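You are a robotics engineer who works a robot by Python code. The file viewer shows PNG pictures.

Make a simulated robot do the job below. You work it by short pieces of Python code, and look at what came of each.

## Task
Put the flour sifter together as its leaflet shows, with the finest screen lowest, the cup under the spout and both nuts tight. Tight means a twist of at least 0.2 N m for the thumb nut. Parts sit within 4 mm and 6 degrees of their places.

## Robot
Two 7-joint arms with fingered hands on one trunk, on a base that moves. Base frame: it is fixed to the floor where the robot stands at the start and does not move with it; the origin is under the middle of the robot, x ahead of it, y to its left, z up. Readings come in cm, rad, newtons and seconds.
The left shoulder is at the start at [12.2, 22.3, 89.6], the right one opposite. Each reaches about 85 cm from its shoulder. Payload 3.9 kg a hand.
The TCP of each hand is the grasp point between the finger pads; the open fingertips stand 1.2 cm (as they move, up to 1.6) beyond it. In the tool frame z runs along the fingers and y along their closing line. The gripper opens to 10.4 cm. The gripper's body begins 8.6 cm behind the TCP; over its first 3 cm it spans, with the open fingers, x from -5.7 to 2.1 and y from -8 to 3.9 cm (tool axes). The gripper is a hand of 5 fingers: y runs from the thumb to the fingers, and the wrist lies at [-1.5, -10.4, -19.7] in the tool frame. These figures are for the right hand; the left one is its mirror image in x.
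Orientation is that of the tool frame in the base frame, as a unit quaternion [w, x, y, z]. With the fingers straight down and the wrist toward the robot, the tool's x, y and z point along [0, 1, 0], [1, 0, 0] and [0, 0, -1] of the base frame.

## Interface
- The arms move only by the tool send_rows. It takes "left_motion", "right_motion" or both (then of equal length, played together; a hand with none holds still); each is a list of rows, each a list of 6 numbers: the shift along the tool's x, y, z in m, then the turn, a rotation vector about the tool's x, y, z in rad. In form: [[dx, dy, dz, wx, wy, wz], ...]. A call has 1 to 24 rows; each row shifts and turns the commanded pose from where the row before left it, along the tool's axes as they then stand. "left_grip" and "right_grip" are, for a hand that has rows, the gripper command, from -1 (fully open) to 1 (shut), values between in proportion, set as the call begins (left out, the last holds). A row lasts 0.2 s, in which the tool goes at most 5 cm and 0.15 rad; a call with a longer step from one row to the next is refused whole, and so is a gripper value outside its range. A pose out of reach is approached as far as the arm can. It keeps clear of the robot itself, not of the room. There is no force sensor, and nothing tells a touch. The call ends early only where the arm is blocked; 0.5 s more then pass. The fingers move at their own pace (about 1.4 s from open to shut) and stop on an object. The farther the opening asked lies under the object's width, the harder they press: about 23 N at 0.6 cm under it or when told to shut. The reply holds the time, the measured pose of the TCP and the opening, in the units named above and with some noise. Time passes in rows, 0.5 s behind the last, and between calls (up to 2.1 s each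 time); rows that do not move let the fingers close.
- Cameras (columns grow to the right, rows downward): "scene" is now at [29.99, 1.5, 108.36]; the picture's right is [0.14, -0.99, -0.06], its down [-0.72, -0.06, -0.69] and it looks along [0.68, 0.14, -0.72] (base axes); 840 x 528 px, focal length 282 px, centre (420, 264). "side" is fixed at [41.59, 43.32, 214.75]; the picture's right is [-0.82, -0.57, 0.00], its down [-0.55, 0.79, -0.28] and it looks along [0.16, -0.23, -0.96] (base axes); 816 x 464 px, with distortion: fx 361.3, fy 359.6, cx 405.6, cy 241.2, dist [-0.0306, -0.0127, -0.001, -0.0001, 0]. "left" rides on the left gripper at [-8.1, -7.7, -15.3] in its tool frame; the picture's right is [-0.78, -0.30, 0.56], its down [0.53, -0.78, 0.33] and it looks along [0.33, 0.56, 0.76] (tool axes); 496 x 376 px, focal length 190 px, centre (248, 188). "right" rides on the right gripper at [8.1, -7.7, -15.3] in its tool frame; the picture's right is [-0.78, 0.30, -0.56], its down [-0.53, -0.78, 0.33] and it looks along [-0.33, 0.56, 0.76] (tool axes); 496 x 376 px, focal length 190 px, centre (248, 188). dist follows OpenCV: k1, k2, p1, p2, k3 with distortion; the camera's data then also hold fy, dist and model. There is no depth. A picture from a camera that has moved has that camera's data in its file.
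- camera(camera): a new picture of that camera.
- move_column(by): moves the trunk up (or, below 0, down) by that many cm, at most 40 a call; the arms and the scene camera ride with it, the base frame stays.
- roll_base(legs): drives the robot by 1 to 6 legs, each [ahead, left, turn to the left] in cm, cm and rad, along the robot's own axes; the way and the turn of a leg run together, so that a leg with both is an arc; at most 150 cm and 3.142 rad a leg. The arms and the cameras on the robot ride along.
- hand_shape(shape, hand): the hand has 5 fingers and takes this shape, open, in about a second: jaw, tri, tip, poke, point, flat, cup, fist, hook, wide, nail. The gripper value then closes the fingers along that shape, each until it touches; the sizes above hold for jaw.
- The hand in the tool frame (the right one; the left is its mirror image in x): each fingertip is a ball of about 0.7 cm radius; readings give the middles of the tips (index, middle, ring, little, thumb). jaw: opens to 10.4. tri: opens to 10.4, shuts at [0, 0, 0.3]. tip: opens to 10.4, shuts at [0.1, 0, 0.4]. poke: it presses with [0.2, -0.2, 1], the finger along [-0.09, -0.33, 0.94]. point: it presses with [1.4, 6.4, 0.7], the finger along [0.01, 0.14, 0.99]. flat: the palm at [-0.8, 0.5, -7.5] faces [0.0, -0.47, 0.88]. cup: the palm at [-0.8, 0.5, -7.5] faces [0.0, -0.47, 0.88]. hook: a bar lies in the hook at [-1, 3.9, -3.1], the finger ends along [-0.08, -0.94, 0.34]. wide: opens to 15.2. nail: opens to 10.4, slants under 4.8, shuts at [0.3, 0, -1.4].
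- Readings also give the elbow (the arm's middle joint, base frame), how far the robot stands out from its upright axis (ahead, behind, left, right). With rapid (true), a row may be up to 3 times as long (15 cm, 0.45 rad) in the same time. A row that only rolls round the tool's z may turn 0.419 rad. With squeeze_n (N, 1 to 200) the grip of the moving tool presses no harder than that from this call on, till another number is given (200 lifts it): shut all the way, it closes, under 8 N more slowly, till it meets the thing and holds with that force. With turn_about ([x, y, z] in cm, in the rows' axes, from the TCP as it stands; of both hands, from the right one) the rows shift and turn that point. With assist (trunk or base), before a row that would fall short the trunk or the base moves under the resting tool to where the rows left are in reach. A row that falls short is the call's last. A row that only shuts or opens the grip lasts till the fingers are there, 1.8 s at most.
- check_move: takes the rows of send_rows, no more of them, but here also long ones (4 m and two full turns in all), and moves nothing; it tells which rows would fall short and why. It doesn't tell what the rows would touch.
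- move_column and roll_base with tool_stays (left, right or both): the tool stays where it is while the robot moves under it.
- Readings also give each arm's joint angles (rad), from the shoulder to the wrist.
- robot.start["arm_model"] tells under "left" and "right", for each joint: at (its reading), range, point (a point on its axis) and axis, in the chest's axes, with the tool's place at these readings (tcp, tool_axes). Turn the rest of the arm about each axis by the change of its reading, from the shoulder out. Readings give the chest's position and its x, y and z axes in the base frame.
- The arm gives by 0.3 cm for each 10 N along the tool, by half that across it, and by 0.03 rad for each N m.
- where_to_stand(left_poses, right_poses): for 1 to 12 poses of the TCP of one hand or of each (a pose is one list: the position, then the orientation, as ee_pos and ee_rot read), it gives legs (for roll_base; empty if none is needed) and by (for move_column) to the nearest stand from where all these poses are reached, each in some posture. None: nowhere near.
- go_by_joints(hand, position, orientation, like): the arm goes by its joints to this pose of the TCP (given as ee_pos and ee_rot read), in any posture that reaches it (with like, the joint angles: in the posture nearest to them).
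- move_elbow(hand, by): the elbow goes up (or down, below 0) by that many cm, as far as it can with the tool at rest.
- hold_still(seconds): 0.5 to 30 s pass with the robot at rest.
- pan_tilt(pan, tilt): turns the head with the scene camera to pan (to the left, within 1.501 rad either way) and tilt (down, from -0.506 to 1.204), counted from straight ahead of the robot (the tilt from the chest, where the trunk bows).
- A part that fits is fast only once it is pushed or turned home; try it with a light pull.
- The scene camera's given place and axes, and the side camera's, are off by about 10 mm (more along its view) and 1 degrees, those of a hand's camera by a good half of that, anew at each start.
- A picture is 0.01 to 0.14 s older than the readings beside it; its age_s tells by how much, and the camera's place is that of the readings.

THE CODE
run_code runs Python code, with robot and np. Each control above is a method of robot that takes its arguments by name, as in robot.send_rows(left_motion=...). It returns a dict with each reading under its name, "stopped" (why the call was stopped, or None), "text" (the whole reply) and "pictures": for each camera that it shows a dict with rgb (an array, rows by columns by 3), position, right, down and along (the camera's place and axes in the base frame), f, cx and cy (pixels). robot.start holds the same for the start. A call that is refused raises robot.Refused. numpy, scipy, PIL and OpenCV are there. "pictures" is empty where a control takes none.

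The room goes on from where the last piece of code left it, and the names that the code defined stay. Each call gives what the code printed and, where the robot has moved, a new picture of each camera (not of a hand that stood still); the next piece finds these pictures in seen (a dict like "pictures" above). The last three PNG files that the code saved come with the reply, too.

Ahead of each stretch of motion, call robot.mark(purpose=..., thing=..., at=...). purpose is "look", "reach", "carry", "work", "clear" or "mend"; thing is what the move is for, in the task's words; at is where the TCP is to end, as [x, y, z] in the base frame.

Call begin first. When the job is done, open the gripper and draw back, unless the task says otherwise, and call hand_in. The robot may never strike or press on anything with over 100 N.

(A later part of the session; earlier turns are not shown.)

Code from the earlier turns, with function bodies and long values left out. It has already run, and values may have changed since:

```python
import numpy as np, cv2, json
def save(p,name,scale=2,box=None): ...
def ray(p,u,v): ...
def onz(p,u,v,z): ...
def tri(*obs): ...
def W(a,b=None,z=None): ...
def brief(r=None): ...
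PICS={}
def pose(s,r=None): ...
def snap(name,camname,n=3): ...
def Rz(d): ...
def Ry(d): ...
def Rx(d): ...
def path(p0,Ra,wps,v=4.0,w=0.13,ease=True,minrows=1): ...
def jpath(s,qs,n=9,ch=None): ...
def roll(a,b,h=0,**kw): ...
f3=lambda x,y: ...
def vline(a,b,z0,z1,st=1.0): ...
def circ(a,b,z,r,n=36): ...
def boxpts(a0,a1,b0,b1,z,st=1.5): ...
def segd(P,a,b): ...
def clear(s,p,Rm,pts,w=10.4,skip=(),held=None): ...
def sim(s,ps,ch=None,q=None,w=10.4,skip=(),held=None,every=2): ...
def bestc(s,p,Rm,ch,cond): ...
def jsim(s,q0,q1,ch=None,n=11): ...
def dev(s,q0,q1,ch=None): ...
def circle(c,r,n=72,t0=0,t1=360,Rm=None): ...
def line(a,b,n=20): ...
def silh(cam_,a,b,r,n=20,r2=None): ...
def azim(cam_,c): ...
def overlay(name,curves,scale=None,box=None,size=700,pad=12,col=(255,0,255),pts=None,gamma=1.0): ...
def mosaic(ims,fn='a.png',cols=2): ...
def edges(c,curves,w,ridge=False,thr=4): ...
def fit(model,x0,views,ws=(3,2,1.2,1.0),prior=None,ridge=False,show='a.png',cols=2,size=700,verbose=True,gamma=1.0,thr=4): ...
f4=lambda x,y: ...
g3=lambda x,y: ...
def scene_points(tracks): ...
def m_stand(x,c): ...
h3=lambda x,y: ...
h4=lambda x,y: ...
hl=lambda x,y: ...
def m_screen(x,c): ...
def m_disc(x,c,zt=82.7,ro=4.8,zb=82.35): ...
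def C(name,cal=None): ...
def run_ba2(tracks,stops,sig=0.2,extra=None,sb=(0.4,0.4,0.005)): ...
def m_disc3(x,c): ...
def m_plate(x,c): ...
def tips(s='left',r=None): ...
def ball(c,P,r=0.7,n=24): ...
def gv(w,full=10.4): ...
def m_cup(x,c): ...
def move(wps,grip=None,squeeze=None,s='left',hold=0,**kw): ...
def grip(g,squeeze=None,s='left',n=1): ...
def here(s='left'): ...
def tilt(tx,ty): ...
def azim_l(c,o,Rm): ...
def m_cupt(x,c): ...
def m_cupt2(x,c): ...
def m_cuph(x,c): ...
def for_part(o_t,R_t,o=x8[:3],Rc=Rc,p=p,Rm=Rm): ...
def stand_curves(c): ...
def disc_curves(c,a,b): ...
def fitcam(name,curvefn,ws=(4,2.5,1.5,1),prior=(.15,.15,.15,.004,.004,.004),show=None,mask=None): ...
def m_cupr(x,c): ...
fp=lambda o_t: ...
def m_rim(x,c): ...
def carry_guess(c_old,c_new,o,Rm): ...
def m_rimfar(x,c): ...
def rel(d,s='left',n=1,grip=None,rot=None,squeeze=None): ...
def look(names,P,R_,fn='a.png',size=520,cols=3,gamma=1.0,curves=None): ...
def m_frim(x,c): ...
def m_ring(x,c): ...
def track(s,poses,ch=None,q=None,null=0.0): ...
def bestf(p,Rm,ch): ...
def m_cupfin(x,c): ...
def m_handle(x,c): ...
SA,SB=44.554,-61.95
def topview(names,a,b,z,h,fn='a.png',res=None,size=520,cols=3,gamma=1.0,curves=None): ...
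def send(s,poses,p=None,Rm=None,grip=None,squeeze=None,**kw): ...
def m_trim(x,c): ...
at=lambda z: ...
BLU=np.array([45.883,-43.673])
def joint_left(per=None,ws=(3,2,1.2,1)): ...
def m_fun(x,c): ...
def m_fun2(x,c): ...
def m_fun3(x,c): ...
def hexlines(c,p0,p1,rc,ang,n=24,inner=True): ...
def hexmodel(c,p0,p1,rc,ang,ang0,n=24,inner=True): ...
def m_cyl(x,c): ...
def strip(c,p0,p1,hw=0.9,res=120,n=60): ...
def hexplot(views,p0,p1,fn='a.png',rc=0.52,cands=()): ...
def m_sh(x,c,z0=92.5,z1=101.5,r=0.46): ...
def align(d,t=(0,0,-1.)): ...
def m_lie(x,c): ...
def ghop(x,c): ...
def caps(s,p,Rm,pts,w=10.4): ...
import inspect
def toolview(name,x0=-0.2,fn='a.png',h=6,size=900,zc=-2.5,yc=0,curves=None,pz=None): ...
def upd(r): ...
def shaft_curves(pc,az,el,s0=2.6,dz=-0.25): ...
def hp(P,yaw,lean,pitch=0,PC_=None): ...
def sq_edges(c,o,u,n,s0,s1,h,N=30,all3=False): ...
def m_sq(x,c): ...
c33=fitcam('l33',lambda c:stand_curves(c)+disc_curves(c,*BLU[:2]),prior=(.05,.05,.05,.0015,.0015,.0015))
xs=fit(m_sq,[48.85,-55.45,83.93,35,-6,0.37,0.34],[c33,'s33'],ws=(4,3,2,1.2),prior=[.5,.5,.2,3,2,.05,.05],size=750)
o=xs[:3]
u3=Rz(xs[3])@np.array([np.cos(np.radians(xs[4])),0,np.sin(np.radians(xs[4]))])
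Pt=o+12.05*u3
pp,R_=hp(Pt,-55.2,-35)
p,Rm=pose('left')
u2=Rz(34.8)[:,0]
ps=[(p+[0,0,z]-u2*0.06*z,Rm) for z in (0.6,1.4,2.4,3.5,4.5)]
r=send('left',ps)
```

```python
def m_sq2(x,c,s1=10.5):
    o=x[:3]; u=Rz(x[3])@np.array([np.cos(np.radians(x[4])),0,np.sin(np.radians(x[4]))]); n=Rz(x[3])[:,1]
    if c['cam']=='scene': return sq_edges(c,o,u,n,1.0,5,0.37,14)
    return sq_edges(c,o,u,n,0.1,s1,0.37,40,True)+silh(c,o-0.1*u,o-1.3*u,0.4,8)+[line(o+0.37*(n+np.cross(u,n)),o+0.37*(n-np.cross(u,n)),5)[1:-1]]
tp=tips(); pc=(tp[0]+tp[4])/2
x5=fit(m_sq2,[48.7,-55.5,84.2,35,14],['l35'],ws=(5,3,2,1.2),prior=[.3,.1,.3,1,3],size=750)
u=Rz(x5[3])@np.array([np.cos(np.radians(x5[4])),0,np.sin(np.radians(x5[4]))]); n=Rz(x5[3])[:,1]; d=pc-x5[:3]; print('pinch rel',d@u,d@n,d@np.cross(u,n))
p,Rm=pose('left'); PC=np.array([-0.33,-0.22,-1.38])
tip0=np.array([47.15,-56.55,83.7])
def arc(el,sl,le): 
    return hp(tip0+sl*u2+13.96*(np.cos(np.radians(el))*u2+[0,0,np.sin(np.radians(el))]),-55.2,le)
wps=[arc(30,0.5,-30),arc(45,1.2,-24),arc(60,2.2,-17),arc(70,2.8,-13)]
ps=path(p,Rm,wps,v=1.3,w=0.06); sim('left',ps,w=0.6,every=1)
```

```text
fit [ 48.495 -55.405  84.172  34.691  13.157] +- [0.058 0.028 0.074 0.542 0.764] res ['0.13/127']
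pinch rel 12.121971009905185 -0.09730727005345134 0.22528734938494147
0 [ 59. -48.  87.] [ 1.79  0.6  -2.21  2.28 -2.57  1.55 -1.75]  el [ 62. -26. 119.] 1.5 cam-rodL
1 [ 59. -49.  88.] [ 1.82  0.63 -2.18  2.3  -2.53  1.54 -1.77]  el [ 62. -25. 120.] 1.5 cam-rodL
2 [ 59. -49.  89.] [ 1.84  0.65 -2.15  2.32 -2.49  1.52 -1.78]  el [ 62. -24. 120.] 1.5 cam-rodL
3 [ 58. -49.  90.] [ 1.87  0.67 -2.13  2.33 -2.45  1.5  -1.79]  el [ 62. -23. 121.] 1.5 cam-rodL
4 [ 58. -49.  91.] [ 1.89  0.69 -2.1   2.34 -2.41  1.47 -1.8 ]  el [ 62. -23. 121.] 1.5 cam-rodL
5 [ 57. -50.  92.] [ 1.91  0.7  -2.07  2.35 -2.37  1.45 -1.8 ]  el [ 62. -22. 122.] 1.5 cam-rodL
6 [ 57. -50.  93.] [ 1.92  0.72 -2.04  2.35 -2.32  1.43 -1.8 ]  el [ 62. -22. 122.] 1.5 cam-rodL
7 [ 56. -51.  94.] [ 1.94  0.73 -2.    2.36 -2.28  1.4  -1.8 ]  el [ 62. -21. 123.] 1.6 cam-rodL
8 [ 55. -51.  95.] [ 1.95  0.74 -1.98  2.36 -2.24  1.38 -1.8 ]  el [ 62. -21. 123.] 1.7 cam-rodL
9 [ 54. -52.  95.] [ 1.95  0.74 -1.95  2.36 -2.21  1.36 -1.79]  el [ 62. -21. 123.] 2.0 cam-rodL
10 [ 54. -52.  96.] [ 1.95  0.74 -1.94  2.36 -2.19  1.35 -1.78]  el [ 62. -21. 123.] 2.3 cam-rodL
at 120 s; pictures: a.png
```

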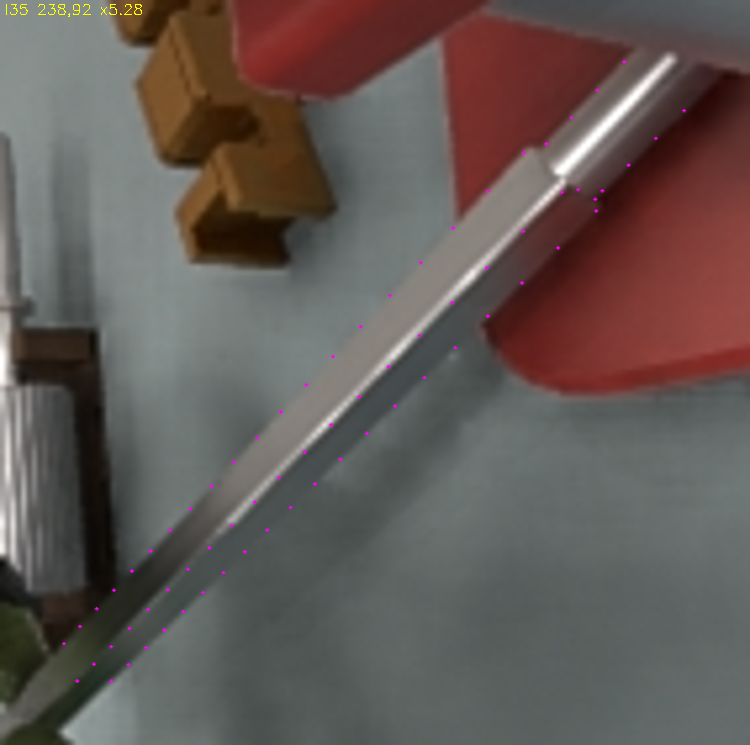

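```python
print(PICS['l35'].keys())
ims=[overlay(n,[np.zeros((2,3))+pc],box=(222,200,268,246),size=500) for n in ('l28','l29','l30','l34','l35')]
mosaic(ims,'a.png',3)
```

```text
dict_keys(['position', 'right', 'down', 'along', 'f', 'cx', 'cy', 'age_s', 'rgb', 'cam', 'gray'])
at 120 s; pictures: a.png
```

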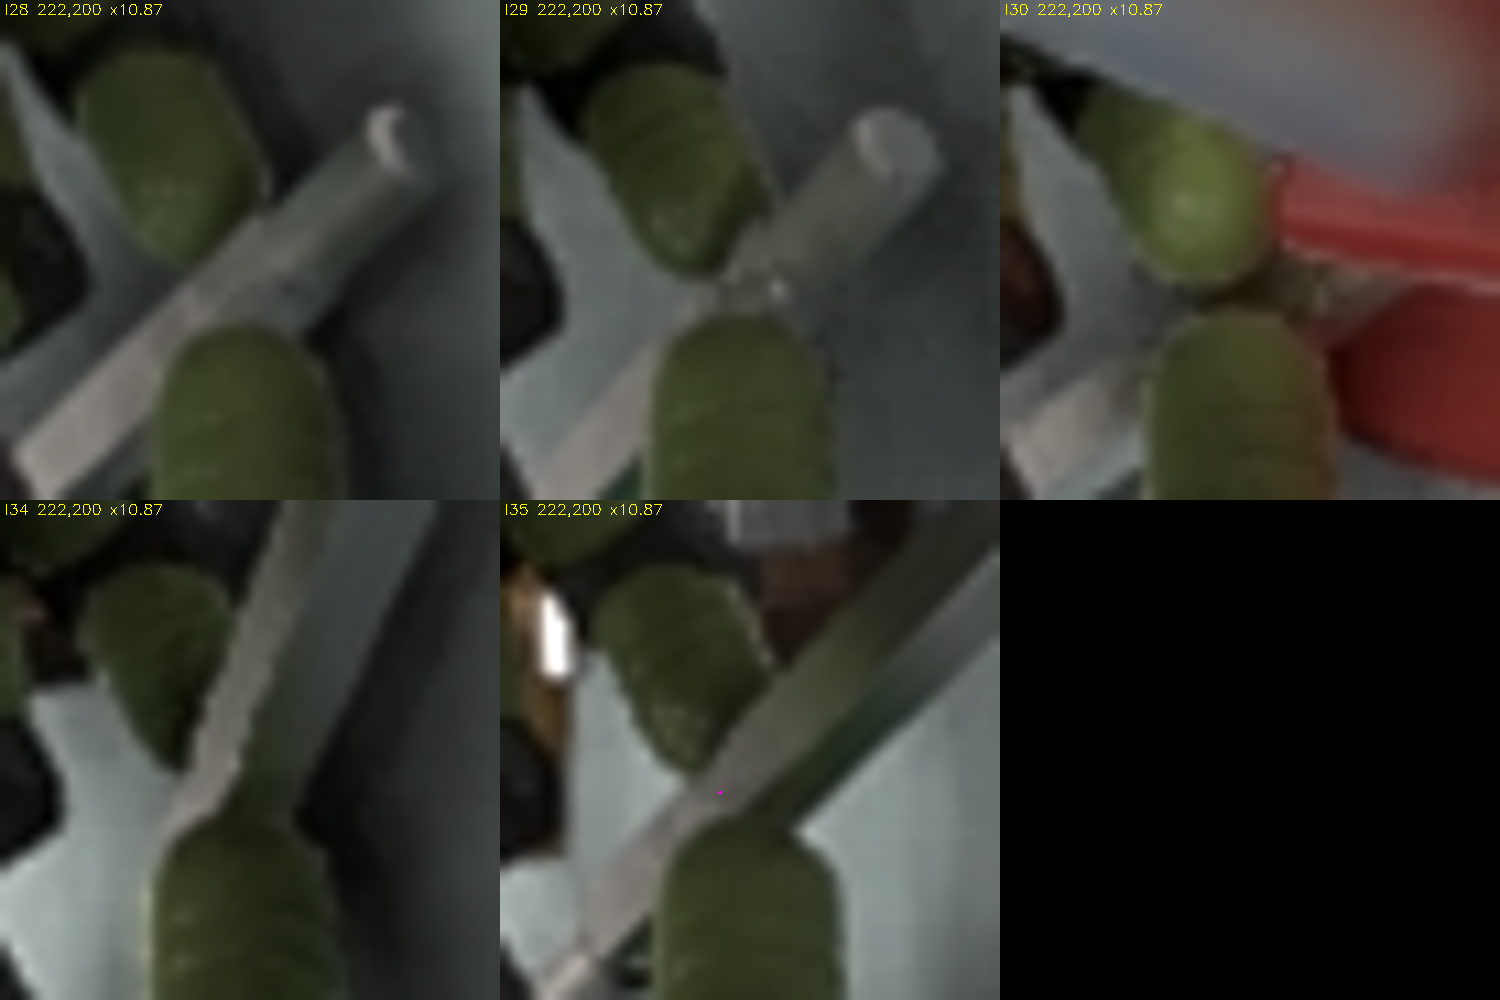

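```python
wps=[arc(30,0.5,-30),arc(45,1.2,-24),arc(55,1.8,-20)]
ps=path(p,Rm,wps,v=1.4,w=0.06)
robot.mark(purpose='mend',thing='fallen shaft',at=W(*ps[-1][0]).tolist())
r=send('left',ps); print(r['left_width'],r['left_fingertips']); print(tips()[[0,4]]); brief()
snap('l36','left'); snap('s36','scene'); save(PICS['l36'],'a.png',4,(170,110,420,320)); look(['s36'],[53,-52,90],12,'b.png',size=700)
```

```text
0.26 [[-0.43, 0.72, -1.28], [0.84, -0.39, -5.27], [2.49, -0.63, -5.99], [3.73, -0.64, -6.56], [-0.22, -1.17, -1.48]]
[[ 55.596 -51.745  95.22 ]
 [ 54.624 -50.118  95.476]]
t 122.3 robot a,b [ 14.43  -38.436] h -0.334 trunk [-27.0, 12.2] out [44.7, 38.4, 50.1, 40.4] head [-0.002, 0.749]
  left T [ 55.874 -50.678  94.16 ] w 0.26 nail q [1.936, 0.728, -2.0, 2.372, -2.285, 1.422, -1.798] elbowT [ 62.303 -21.359 122.55 ]
  right T [ -6.517 -59.535  34.56 ] w 10.37 jaw q [-0.23, 0.37, -0.637, 0.738, 0.438, -0.475, 0.564] elbowT [ -9.368 -61.864  85.07 ]
at 122 s; pictures: scene, left, side, a.png, b.png
```

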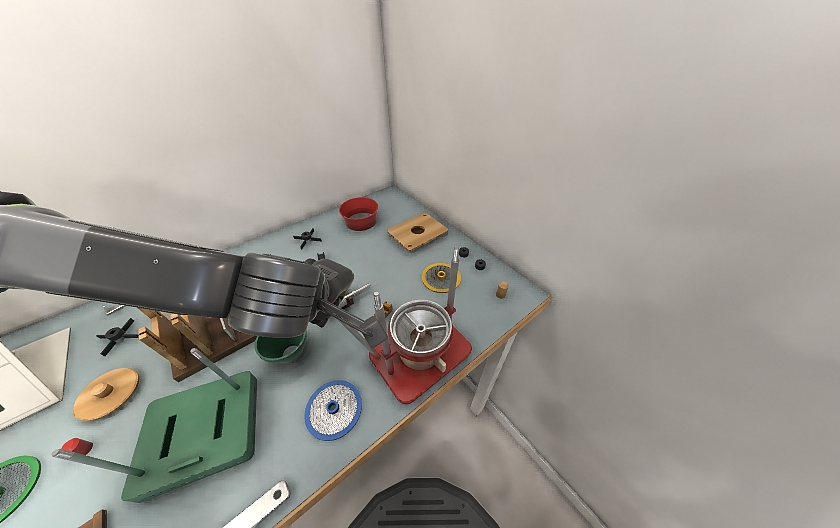

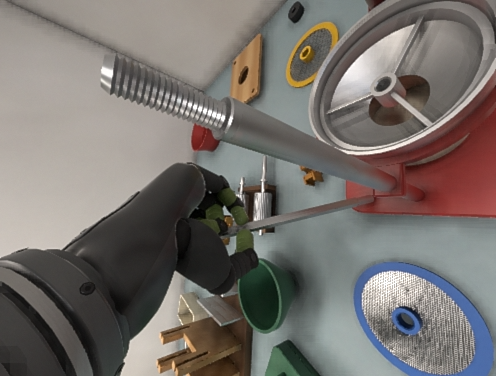

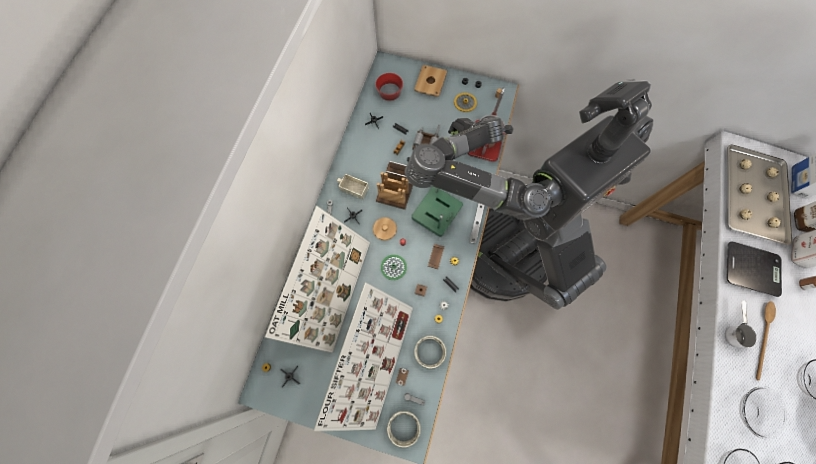

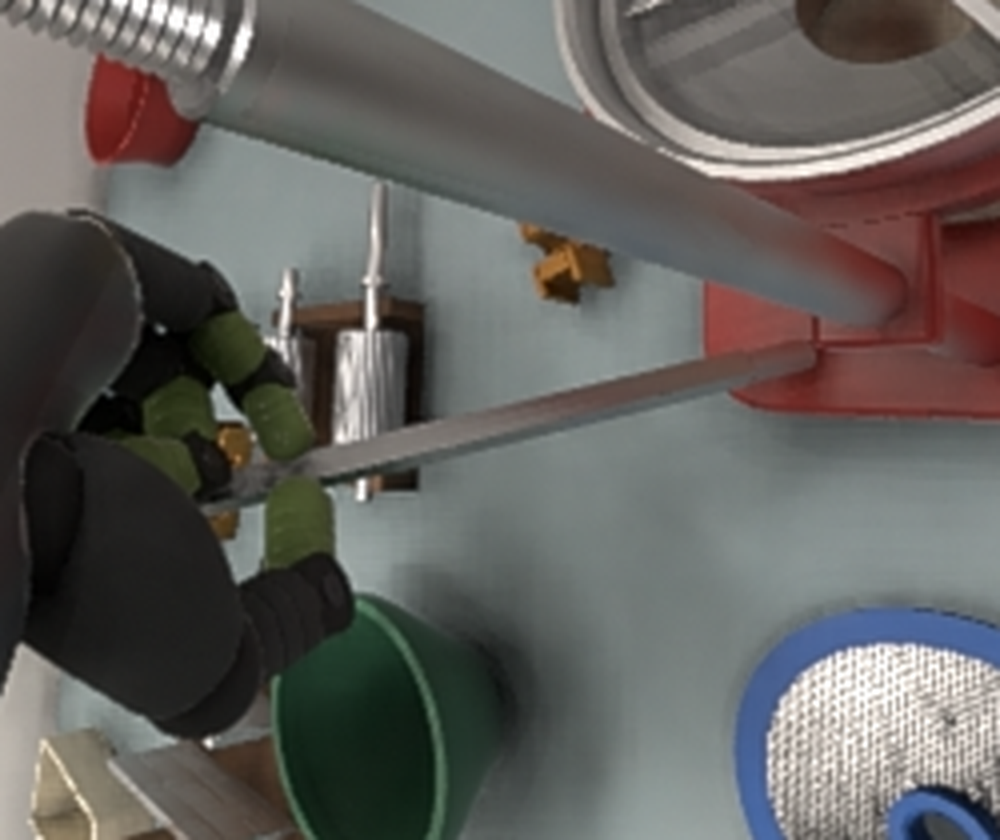

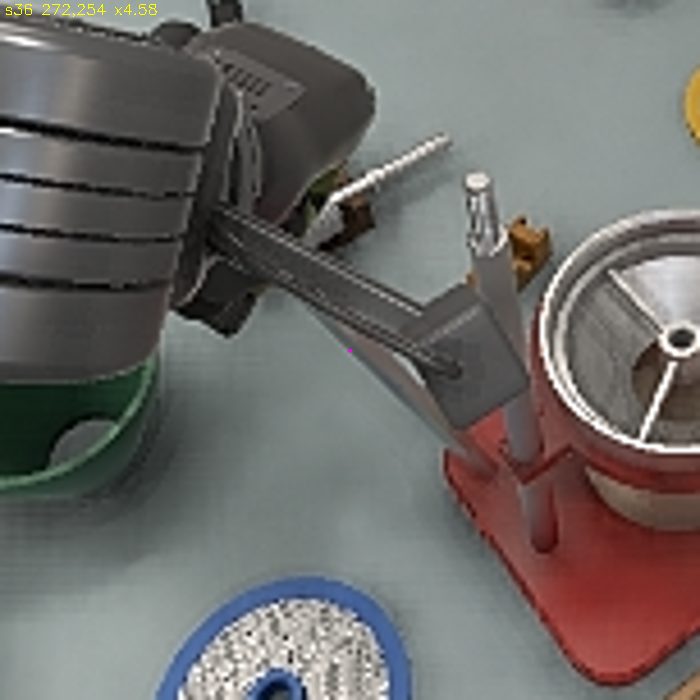

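```python
p,Rm=pose('left')
wps=[hp([54.3,-51.5,96.5],-55.2,-18),hp([53.7,-51.9,97.4],-55.2,-16),hp([53.7,-51.9,98.5],-55.2,-15)]
ps=path(p,Rm,wps,v=0.9,w=0.05); sim('left',ps,w=0.6,every=2)
robot.mark(purpose='mend',thing='fallen shaft',at=W(*ps[-1][0]).tolist())
r=send('left',ps); print(r['left_width'],r['left_fingertips']); print(tips()[[0,4]])
snap('l37','left'); snap('s37','scene'); save(PICS['l37'],'a.png',4,(170,110,420,320)); look(['s37'],[53,-52,90],12,'b.png',size=700)
```

```text
0 [ 56. -51.  94.] [ 1.94  0.72 -1.99  2.36 -2.26  1.42 -1.8 ]  el [ 62. -21. 123.] 1.7 cam-rodL
2 [ 55. -51.  96.] [ 1.96  0.72 -1.95  2.36 -2.21  1.41 -1.8 ]  el [ 62. -21. 123.] 2.1 cam-rodL
4 [ 54. -52.  97.] [ 1.98  0.73 -1.92  2.36 -2.15  1.39 -1.81]  el [ 62. -21. 124.] 2.7 cam-rodL
5 [ 54. -52.  97.] [ 1.99  0.74 -1.91  2.36 -2.14  1.39 -1.82]  el [ 62. -21. 124.] 3.0 cam-rodL
0.26 [[-0.43, 0.72, -1.28], [0.94, -0.33, -5.49], [2.57, -0.45, -6.19], [3.58, -0.73, -6.63], [-0.21, -1.16, -1.49]]
[[ 54.304 -52.692  98.417]
 [ 53.364 -51.055  98.672]]
at 124 s; pictures: scene, left, side, a.png, b.png
```

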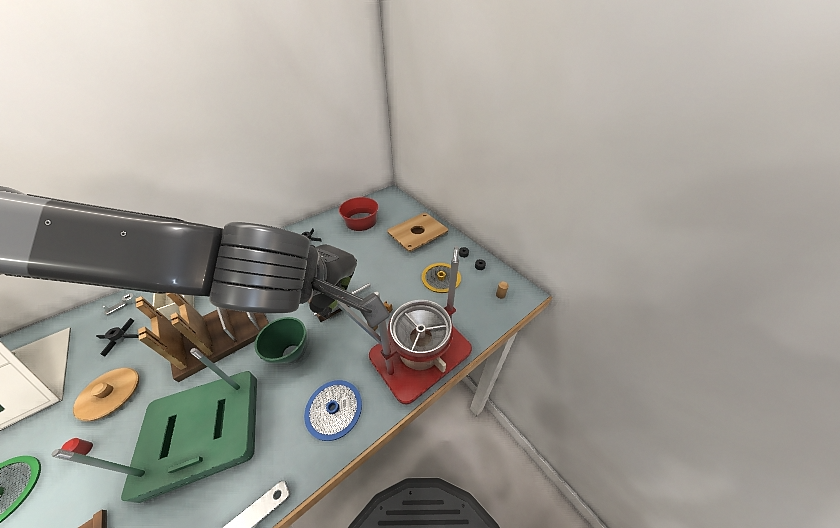

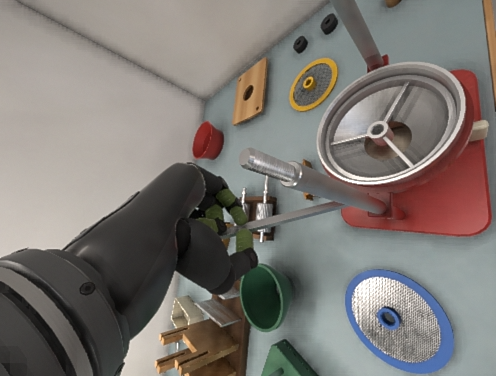

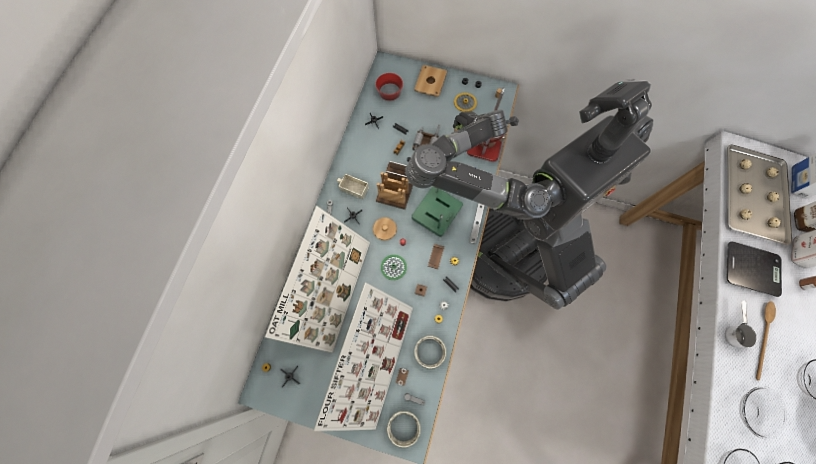

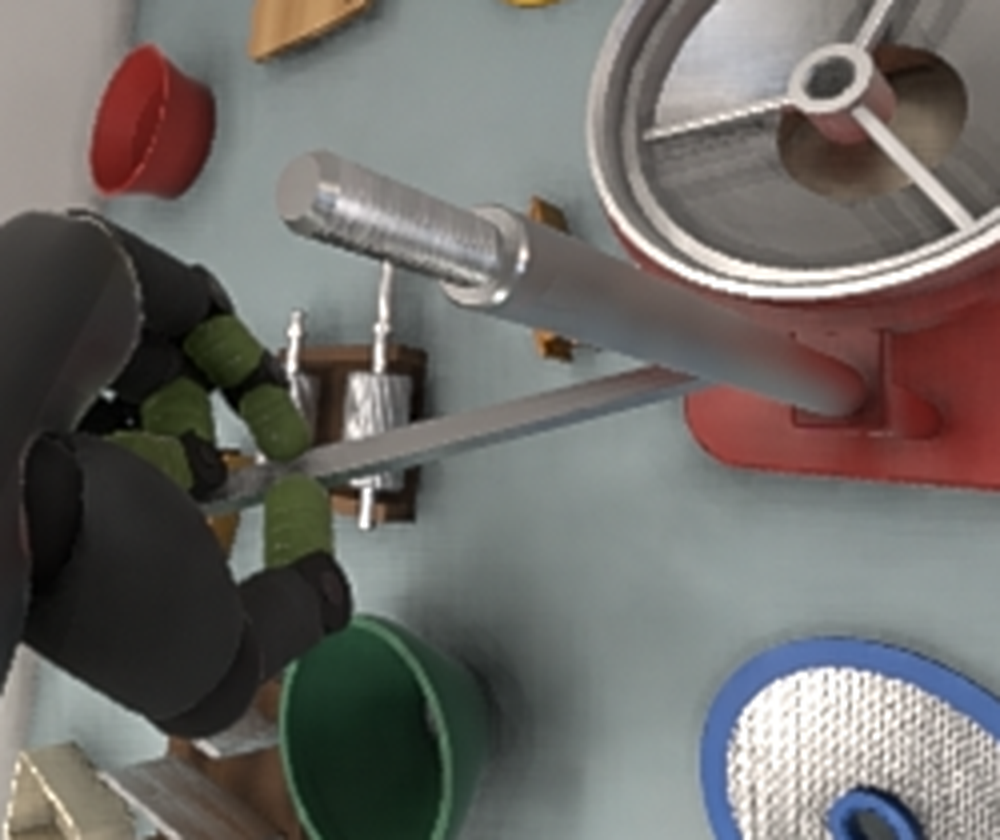

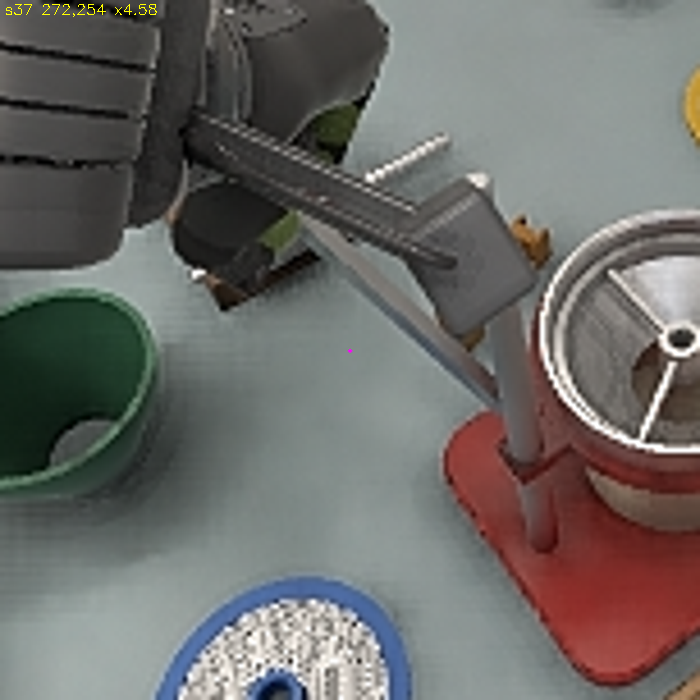

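```python
p,Rm=pose('left')
def sh_pose(x,p,Rm):
    # x: pinch point in tool frame (3), angle from +z toward -x, out-of-plane angle, roll
    R_=Rm@Ry(-x[3])@Rx(x[4])@Rz(x[5]); return p+Rm@x[:3],R_[:,2],R_[:,1]
def mk_sh(p,Rm,rng):
    def m(x,c):
        o,u,n=sh_pose(x,p,Rm); s0,s1=rng[c['cam']]
        return sq_edges(c,o,u,n,s0,s1,0.385,30)
    return m
m=mk_sh(p,Rm,{'left':(1.2,9.5),'scene':(1.0,10.0)})
x7=fit(m,[-0.33,-0.22,-1.38,55,0,0],['l37','s37'],ws=(4,3,2,1.2),prior=[.2,.1,.2,5,3,5],size=750)
o,u,n=sh_pose(x7,p,Rm); print(o,u,o+14*u,np.degrees(np.arccos(-u[2])), np.hypot(*(o+14*u-[SA,SB,0])[:2]))
ims=[overlay(n,[np.zeros((2,3))+pc],box=(200,185,268,253),size=700,gamma=0.6) for n in ('l36','l37')]
mosaic(ims,'b.png',3)
```

```text
fit [-0.161 -0.101 -1.175 48.731 -0.622  7.791] +- [0.17  0.057 0.155 1.207 0.61  1.865] res ['0.13/34', '0.08/60']
[ 54.073 -51.853  98.383] [-0.45  -0.327 -0.831] [ 47.775 -56.429  86.747] 33.78393575834829 6.391601053797734
at 124 s; pictures: a.png, b.png
```

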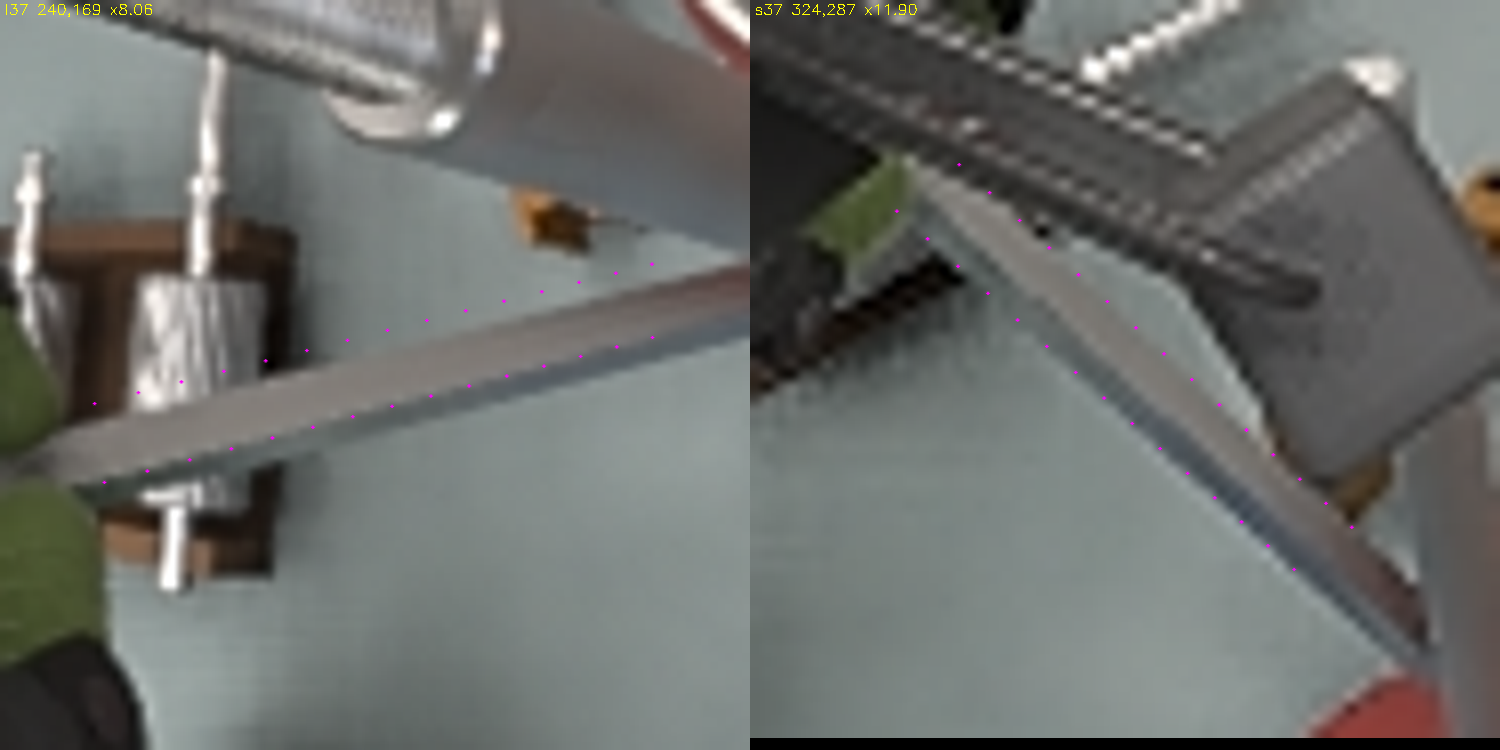

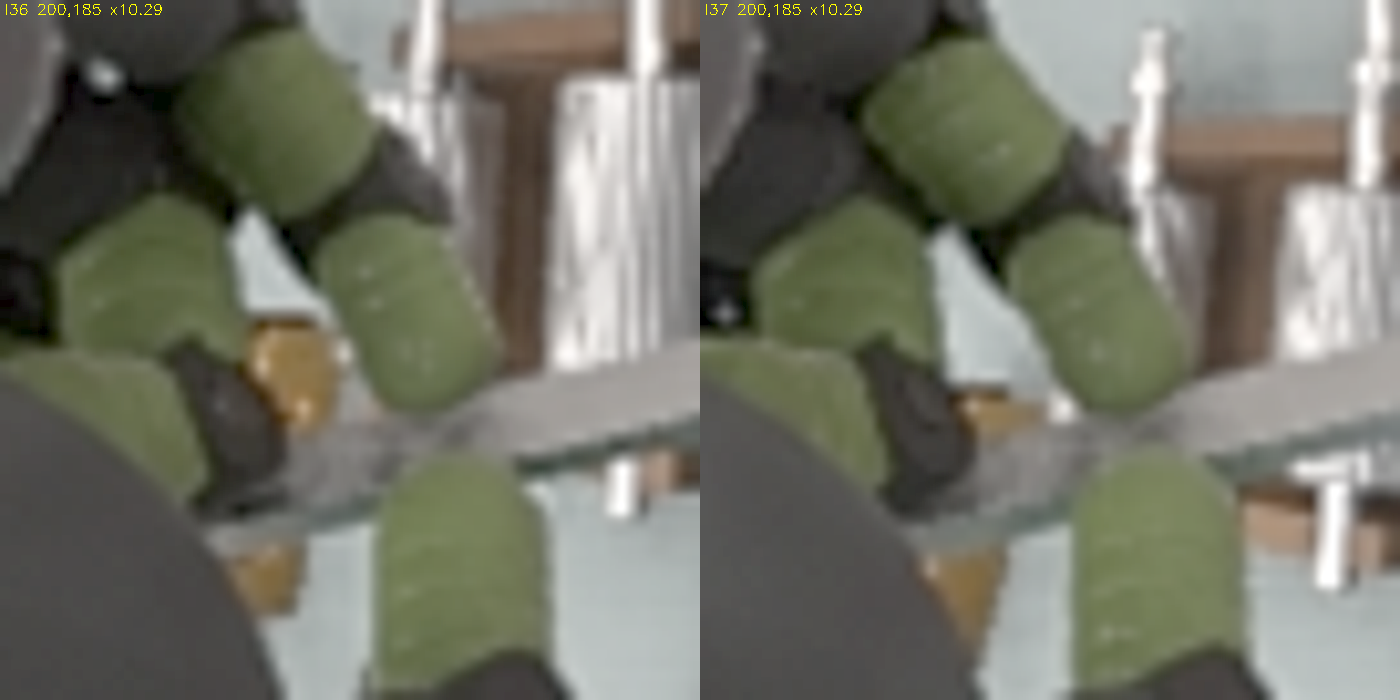

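```python
def mk_sh(p,Rm,rng,h=0.37):
    def m(x,c):
        o,u,n=sh_pose(x,p,Rm); s0,s1=rng[c['cam']]
        return sq_edges(c,o,u,n,s0,s1,h,30,True)
    return m
m=mk_sh(p,Rm,{'left':(1.2,9.5),'scene':(1.0,10.0)})
x7=fit(m,[0.05,-0.2,-1.0,50,0,-12],['l37','s37'],ws=(3,2,1.2),prior=[.2,.2,.2,5,3,15],size=750,thr=3)
o,u,n=sh_pose(x7,p,Rm); print(o,u,o+14*u,np.degrees(np.arccos(-u[2])), np.hypot(*(o+14*u-[SA,SB,0])[:2]))
d=x7[:3]-PC; ut=Rm.T@u; print('offset',d-ut*(d@ut))
```

```text
fit [-0.244 -0.496 -1.559 60.201  4.589  0.565] +- [0.183 0.058 0.15  1.157 0.523 0.726] res ['0.14/89', '0.31/88']
[ 53.7   -51.63   98.732] [-0.627 -0.338 -0.702] [ 44.927 -56.366  88.903] 45.410787635216955 5.596038783408703
offset [-0.036 -0.287 -0.109]
at 124 s; pictures: a.png
```

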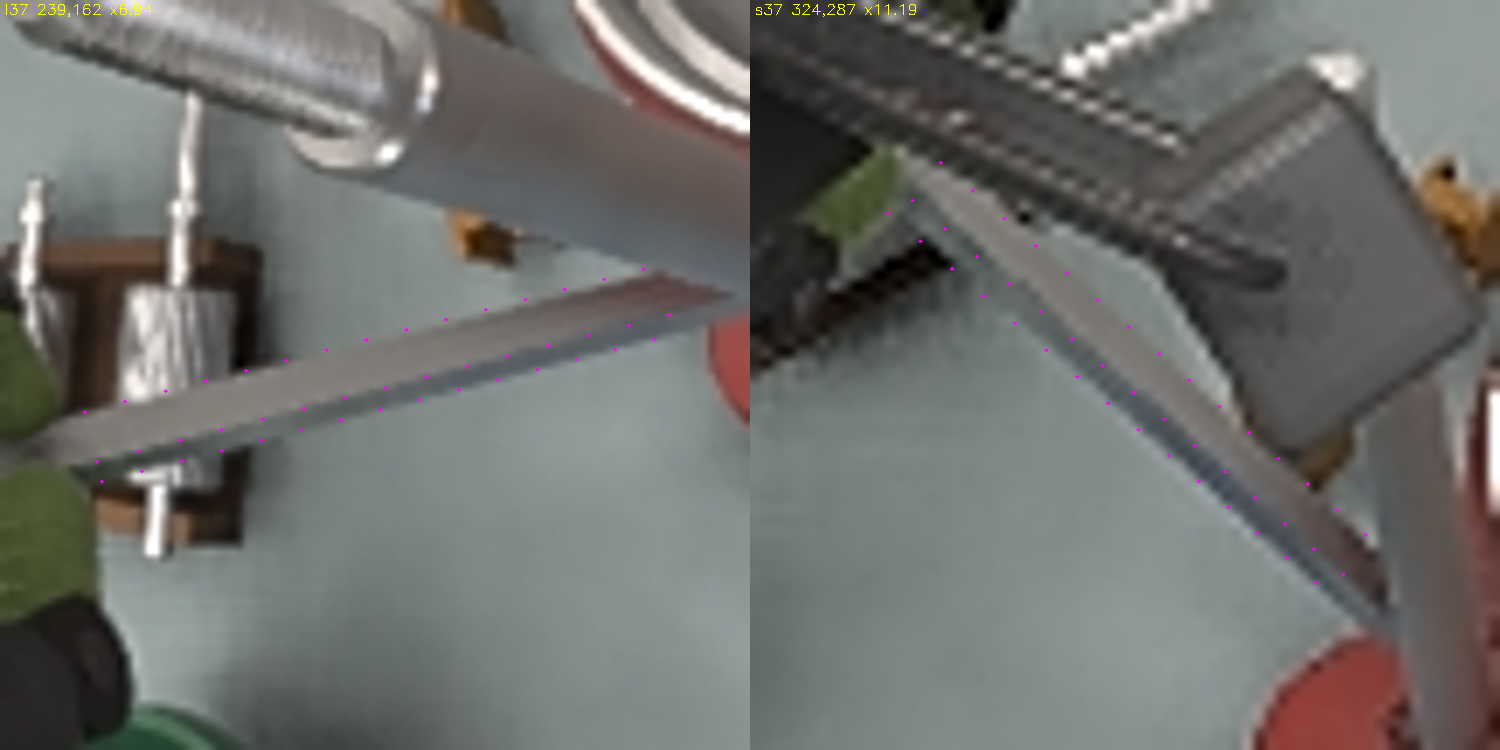

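```python
def toolpose(name):
    # tool pose (table frame) from a left-camera picture
    c=C(name); c0=C('l37'); Rc0=np.c_[c0['right'],c0['down'],c0['along']]; Rc=np.c_[c['right'],c['down'],c['along']]
    D=Rc@Rc0.T; return c['position']+D@(p37-c0['position']),D@R37
p37,R37=pose('left')
res={}
ims=[]
for nm,ang,s1 in (('l34',131,10),('l35',112,10),('l36',55,11.5),('l37',55,9.5)):
    pp,R_=toolpose(nm); m=mk_sh(pp,R_,{'left':(1.2,s1)})
    x=fit(m,[-0.25,-0.22,-1.3,ang,0,0],[nm],ws=(3,2,1.2),prior=[.3,.01,.3,5,.05,15],show=None,thr=3)
    o,u,n=sh_pose(x,pp,R_); ut=R_.T@u; d=x[:3]-PC; nn=np.cross([0,1,0],ut)
    print(nm,'offset',d@nn,'tip',o+14*u)
    ims.append(overlay(nm,[k[::2] for k in m(x,C(nm))],size=600))
mosaic(ims,'a.png',2)
```

```text
fit [ -0.44   -0.223  -1.087 130.987   0.005  -3.001] +- [0.226 0.01  0.198 0.098 0.05  0.691] res ['0.15/83']
l34 offset 0.29344453700838796 tip [ 47.135 -56.572  84.055]
Traceback (most recent call last):
  File "code120", line 10, in <module>
    x=fit(m,[-0.25,-0.22,-1.3,ang,0,0],[nm],ws=(3,2,1.2),prior=[.3,.01,.3,5,.05,15],show=None,thr=3)
  File "code35", line 54, in fit
    s=least_squares(fun,x,x_scale=np.minimum(pr,1)); x=s.x
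  File "code35", line 53, in fun
    e=np.concatenate(raw(x))/(0.25*w+0.05); return np.r_[np.sign(e)*np.sqrt(np.log1p(e*e)),(x-x0)/pr]
                     ~~~^^^
  File "code35", line 51, in raw
    def raw(x): return [(((proj(c,np.vstack(model(x,c)))-e[0])*e[1]).sum(1))[e[2]] for c,e in zip(cs,E)]
                           ~~~~~~~~~~~~~~~~~~~~~~~~~~~~~^~~~~
ValueError: operands could not be broadcast together with shapes (60,2) (90,2)
at 124 s; pictures: none, as the robot has not moved
```

```python
def sq_edges(c,o,u,n,s0,s1,h,N=30,all3=False):
    m=np.cross(u,n); E=[line(o+s0*u+h*(i*n+j*m),o+s1*u+h*(i*n+j*m),N) for i,j in((1,1),(1,-1),(-1,-1),(-1,1))]
    v=np.cross(u,o-c['position']); v/=np.linalg.norm(v)
    k=[((e[0]-c['position'])@v)/np.linalg.norm(np.cross(u,e[0]-c['position'])) for e in E]; i0,i1=int(np.argmin(k)),int(np.argmax(k))
    out=[E[i0],E[i1]]
    if all3:
        d=[np.linalg.norm(np.cross(u,e[0]-c['position'])) for e in E]; out.append(E[int(np.argmin(d))])
    return out
ims=[]
for nm,ang,s1 in (('l34',131,10),('l35',112,10),('l36',55,11.5),('l37',55,9.5)):
    pp,R_=toolpose(nm); m=mk_sh(pp,R_,{'left':(1.2,s1)})
    x=fit(m,[-0.25,-0.22,-1.2,ang,0,0],[nm],ws=(4,3,2,1.2),prior=[.3,.01,.3,5,.05,5],show=None,thr=3)
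    o,u,n=sh_pose(x,pp,R_); ut=R_.T@u; d=x[:3]-PC; nn=np.cross([0,1,0],ut)
    print(nm,'offset',d@nn,'tip',o+14*u)
    ims.append(overlay(nm,[k[::2] for k in m(x,C(nm))],size=600))
mosaic(ims,'a.png',2)
snap('d37','side',6); look(['d37'],[50,-54,93],12,'b.png',size=700,curves=lambda c:[line(o,o+14*u,10)])
```

```text
fit [ -0.386  -0.223  -1.043 130.988   0.005  -2.724] +- [0.227 0.01  0.197 0.098 0.05  0.7  ] res ['0.17/83']
l34 offset 0.2910808983026403 tip [ 47.191 -56.533  84.05 ]
fit [ -0.378  -0.221  -0.88  111.85    0.001  -1.796] +- [0.279 0.01  0.113 0.147 0.05  0.751] res ['0.10/87']
l35 offset 0.48240580381690423 tip [ 47.253 -56.429  83.56 ]
fit [ 0.13  -0.222 -0.518 60.881 -0.003  9.922] +- [0.263 0.01  0.152 0.405 0.05  1.296] res ['0.49/57']
l36 offset 0.9770861784959498 tip [ 48.174 -55.833  84.035]
fit [ 0.145 -0.222 -0.43  62.713 -0.002  1.869] +- [0.268 0.01  0.143 0.393 0.05  1.273] res ['0.43/62']
l37 offset 1.0619318585502662 tip [ 45.896 -57.393  88.331]
at 124 s; pictures: a.png, b.png
```

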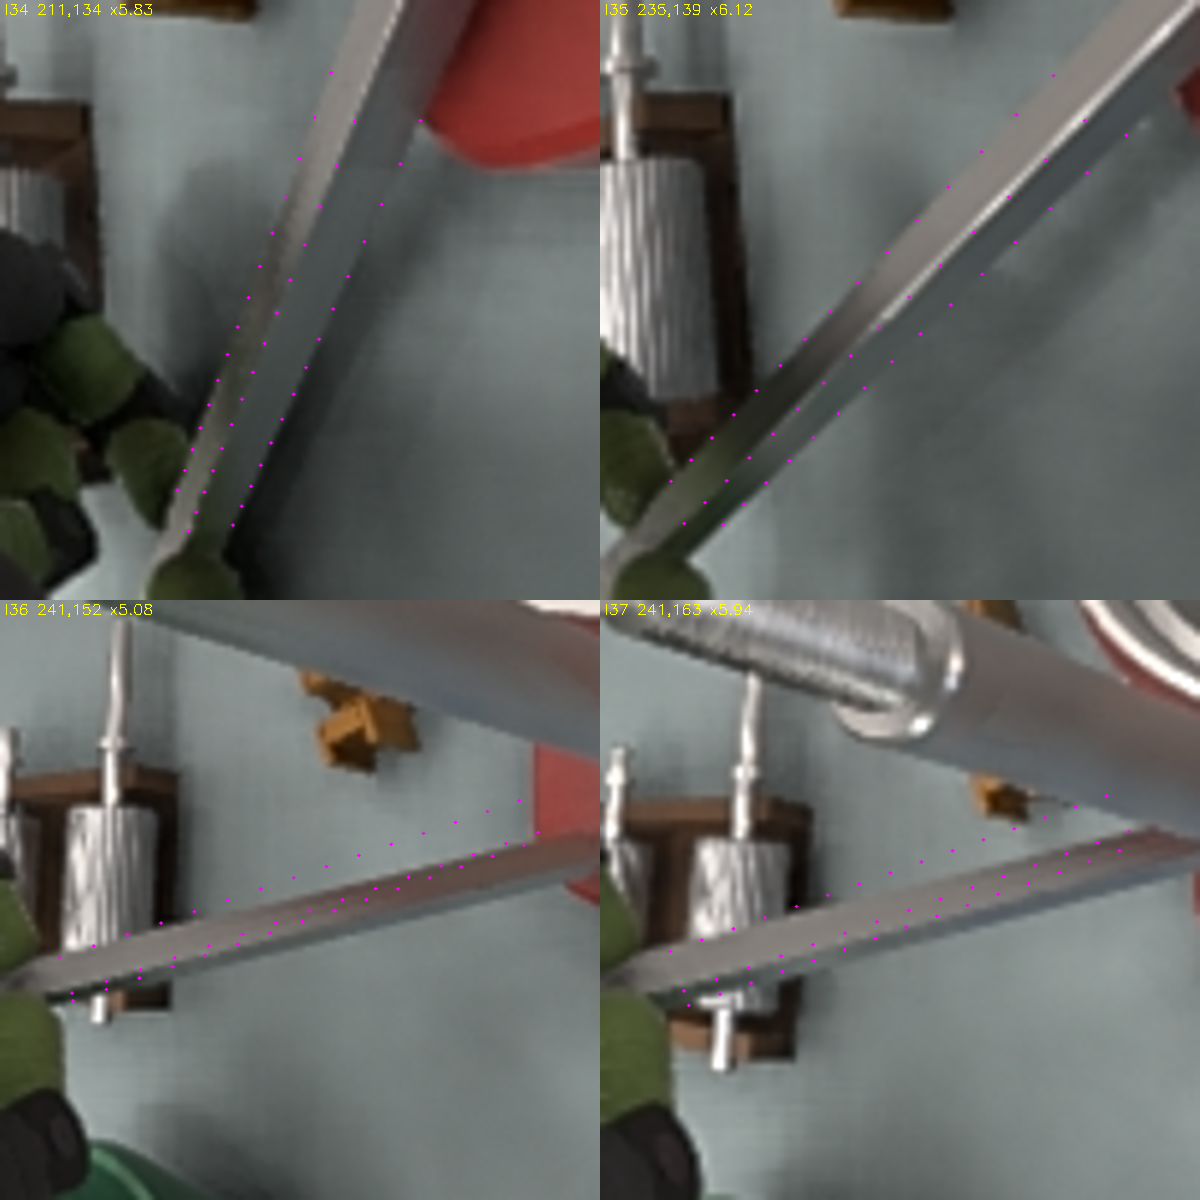

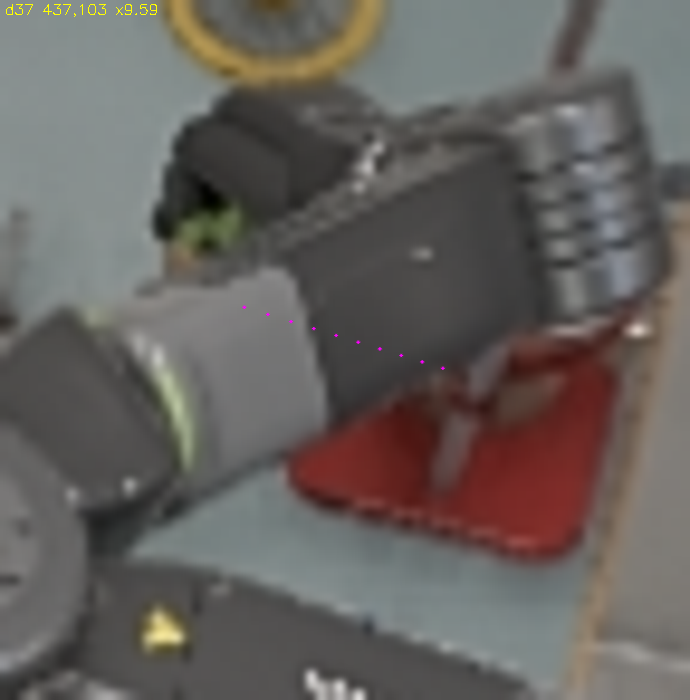

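```python
def onplane(c,uv,P0,n):
    d=ray(c,uv); d=np.array(d).reshape(-1)[-3:]; return c['position']+d*((P0-c['position'])@n)/(d@n)
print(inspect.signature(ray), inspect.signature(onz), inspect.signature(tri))
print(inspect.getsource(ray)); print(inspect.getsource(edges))
def centre_at(name,x,y0,w=8):
    g=PICS[name]['rgb'].astype(float); col=g[y0-w:y0+w+1,x-1:x+2].mean(1); d=np.linalg.norm(np.diff(col,axis=0),axis=1); return np.round(d,0),y0-w+1
for nm in ('l36','l37'):
    for x,y in ((272,220),(285,217),(300,213),(325,207)): print(nm,x,*centre_at(nm,x,y))
```

```text
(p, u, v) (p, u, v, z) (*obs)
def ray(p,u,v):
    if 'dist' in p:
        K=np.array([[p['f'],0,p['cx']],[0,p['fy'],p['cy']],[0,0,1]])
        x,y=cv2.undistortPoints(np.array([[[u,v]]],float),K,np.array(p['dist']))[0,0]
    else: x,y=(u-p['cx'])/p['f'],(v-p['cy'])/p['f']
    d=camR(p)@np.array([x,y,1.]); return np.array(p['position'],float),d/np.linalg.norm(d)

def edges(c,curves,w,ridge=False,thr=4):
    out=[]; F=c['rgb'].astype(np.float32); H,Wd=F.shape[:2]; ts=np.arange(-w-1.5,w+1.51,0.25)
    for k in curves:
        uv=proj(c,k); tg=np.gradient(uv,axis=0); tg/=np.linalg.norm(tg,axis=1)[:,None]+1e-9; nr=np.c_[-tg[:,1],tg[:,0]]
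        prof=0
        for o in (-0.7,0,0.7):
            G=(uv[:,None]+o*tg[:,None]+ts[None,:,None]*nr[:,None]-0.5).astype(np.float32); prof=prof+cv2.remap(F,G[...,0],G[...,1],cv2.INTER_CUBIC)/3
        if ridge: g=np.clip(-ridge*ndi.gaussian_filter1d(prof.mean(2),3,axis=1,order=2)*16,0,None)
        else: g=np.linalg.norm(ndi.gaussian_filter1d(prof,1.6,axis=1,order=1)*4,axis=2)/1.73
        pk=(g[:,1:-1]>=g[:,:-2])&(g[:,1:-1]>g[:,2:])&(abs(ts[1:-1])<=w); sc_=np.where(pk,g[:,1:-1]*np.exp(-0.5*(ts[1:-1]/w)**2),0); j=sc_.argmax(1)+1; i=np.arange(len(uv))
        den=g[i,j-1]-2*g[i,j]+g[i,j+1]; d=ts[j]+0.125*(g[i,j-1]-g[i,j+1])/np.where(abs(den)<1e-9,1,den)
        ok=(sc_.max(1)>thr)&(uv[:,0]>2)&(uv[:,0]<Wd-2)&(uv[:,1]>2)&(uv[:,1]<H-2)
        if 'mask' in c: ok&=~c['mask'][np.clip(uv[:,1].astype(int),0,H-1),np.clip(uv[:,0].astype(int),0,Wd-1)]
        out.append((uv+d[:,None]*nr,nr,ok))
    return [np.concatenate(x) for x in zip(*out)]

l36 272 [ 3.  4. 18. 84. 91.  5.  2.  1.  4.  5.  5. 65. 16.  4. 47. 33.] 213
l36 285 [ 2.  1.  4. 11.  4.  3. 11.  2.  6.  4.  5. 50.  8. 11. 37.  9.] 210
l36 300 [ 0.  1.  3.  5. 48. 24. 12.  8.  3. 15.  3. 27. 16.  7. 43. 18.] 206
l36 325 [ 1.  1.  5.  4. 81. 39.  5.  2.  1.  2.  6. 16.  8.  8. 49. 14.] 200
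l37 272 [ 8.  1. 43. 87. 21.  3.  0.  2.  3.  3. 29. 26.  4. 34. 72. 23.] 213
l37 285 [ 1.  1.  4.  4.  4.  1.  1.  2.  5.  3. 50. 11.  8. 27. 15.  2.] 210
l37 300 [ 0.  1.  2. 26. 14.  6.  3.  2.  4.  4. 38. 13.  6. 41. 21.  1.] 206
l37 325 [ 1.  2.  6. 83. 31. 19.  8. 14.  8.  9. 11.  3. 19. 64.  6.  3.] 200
at 124 s; pictures: none, as the robot has not moved
```

```python
def onplane(c,u,v,P0,n):
    o,d=ray(c,u,v); return o+d*((P0-o)@n)/(d@n)
for nm,pts_ in (('l36',[(272.5,221.9),(300.5,215.3),(325.5,209.27),(373.7,198.7)]),('l37',[(272.5,221.4),(300.5,214.3),(325.5,208.1)])):
    pp,R_=toolpose(nm)
    for y in (-0.22,-0.4):
        Q=np.array([R_.T@(onplane(C(nm),u_,v_,pp+R_@[0,y,0],R_[:,1])-pp) for u_,v_ in pts_]); ut=Q[2]-Q[0]; ut/=np.linalg.norm(ut)
        print(nm,y,'ang',np.degrees(np.arctan2(-ut[0],ut[2])),'offset',(Q[0]-PC)@np.cross([0,1,0],ut),'last',pp+R_@Q[-1],np.linalg.norm(Q[-1]-PC))
# tip triangulation in picture 36
look(['l36','s36'],[48.5,-55.5,84],2.5,'a.png',size=600,gamma=0.7)
```

```text
l36 -0.22 ang 47.21205142795304 offset 0.580694471883533 last [ 49.237 -55.097  79.548] 17.259002869548056
l36 -0.4 ang 47.212051427953035 offset 0.1694101319590964 last [ 49.018 -55.03   80.179] 16.750353192163843
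l37 -0.22 ang 48.88421778792677 offset 0.5572286471760334 last [ 49.716 -54.748  90.087] 9.825815902215647
l37 -0.4 ang 48.884217787926765 offset 0.14416495366021928 last [ 49.472 -54.696  90.571] 9.506192638646777
at 124 s; pictures: a.png
```

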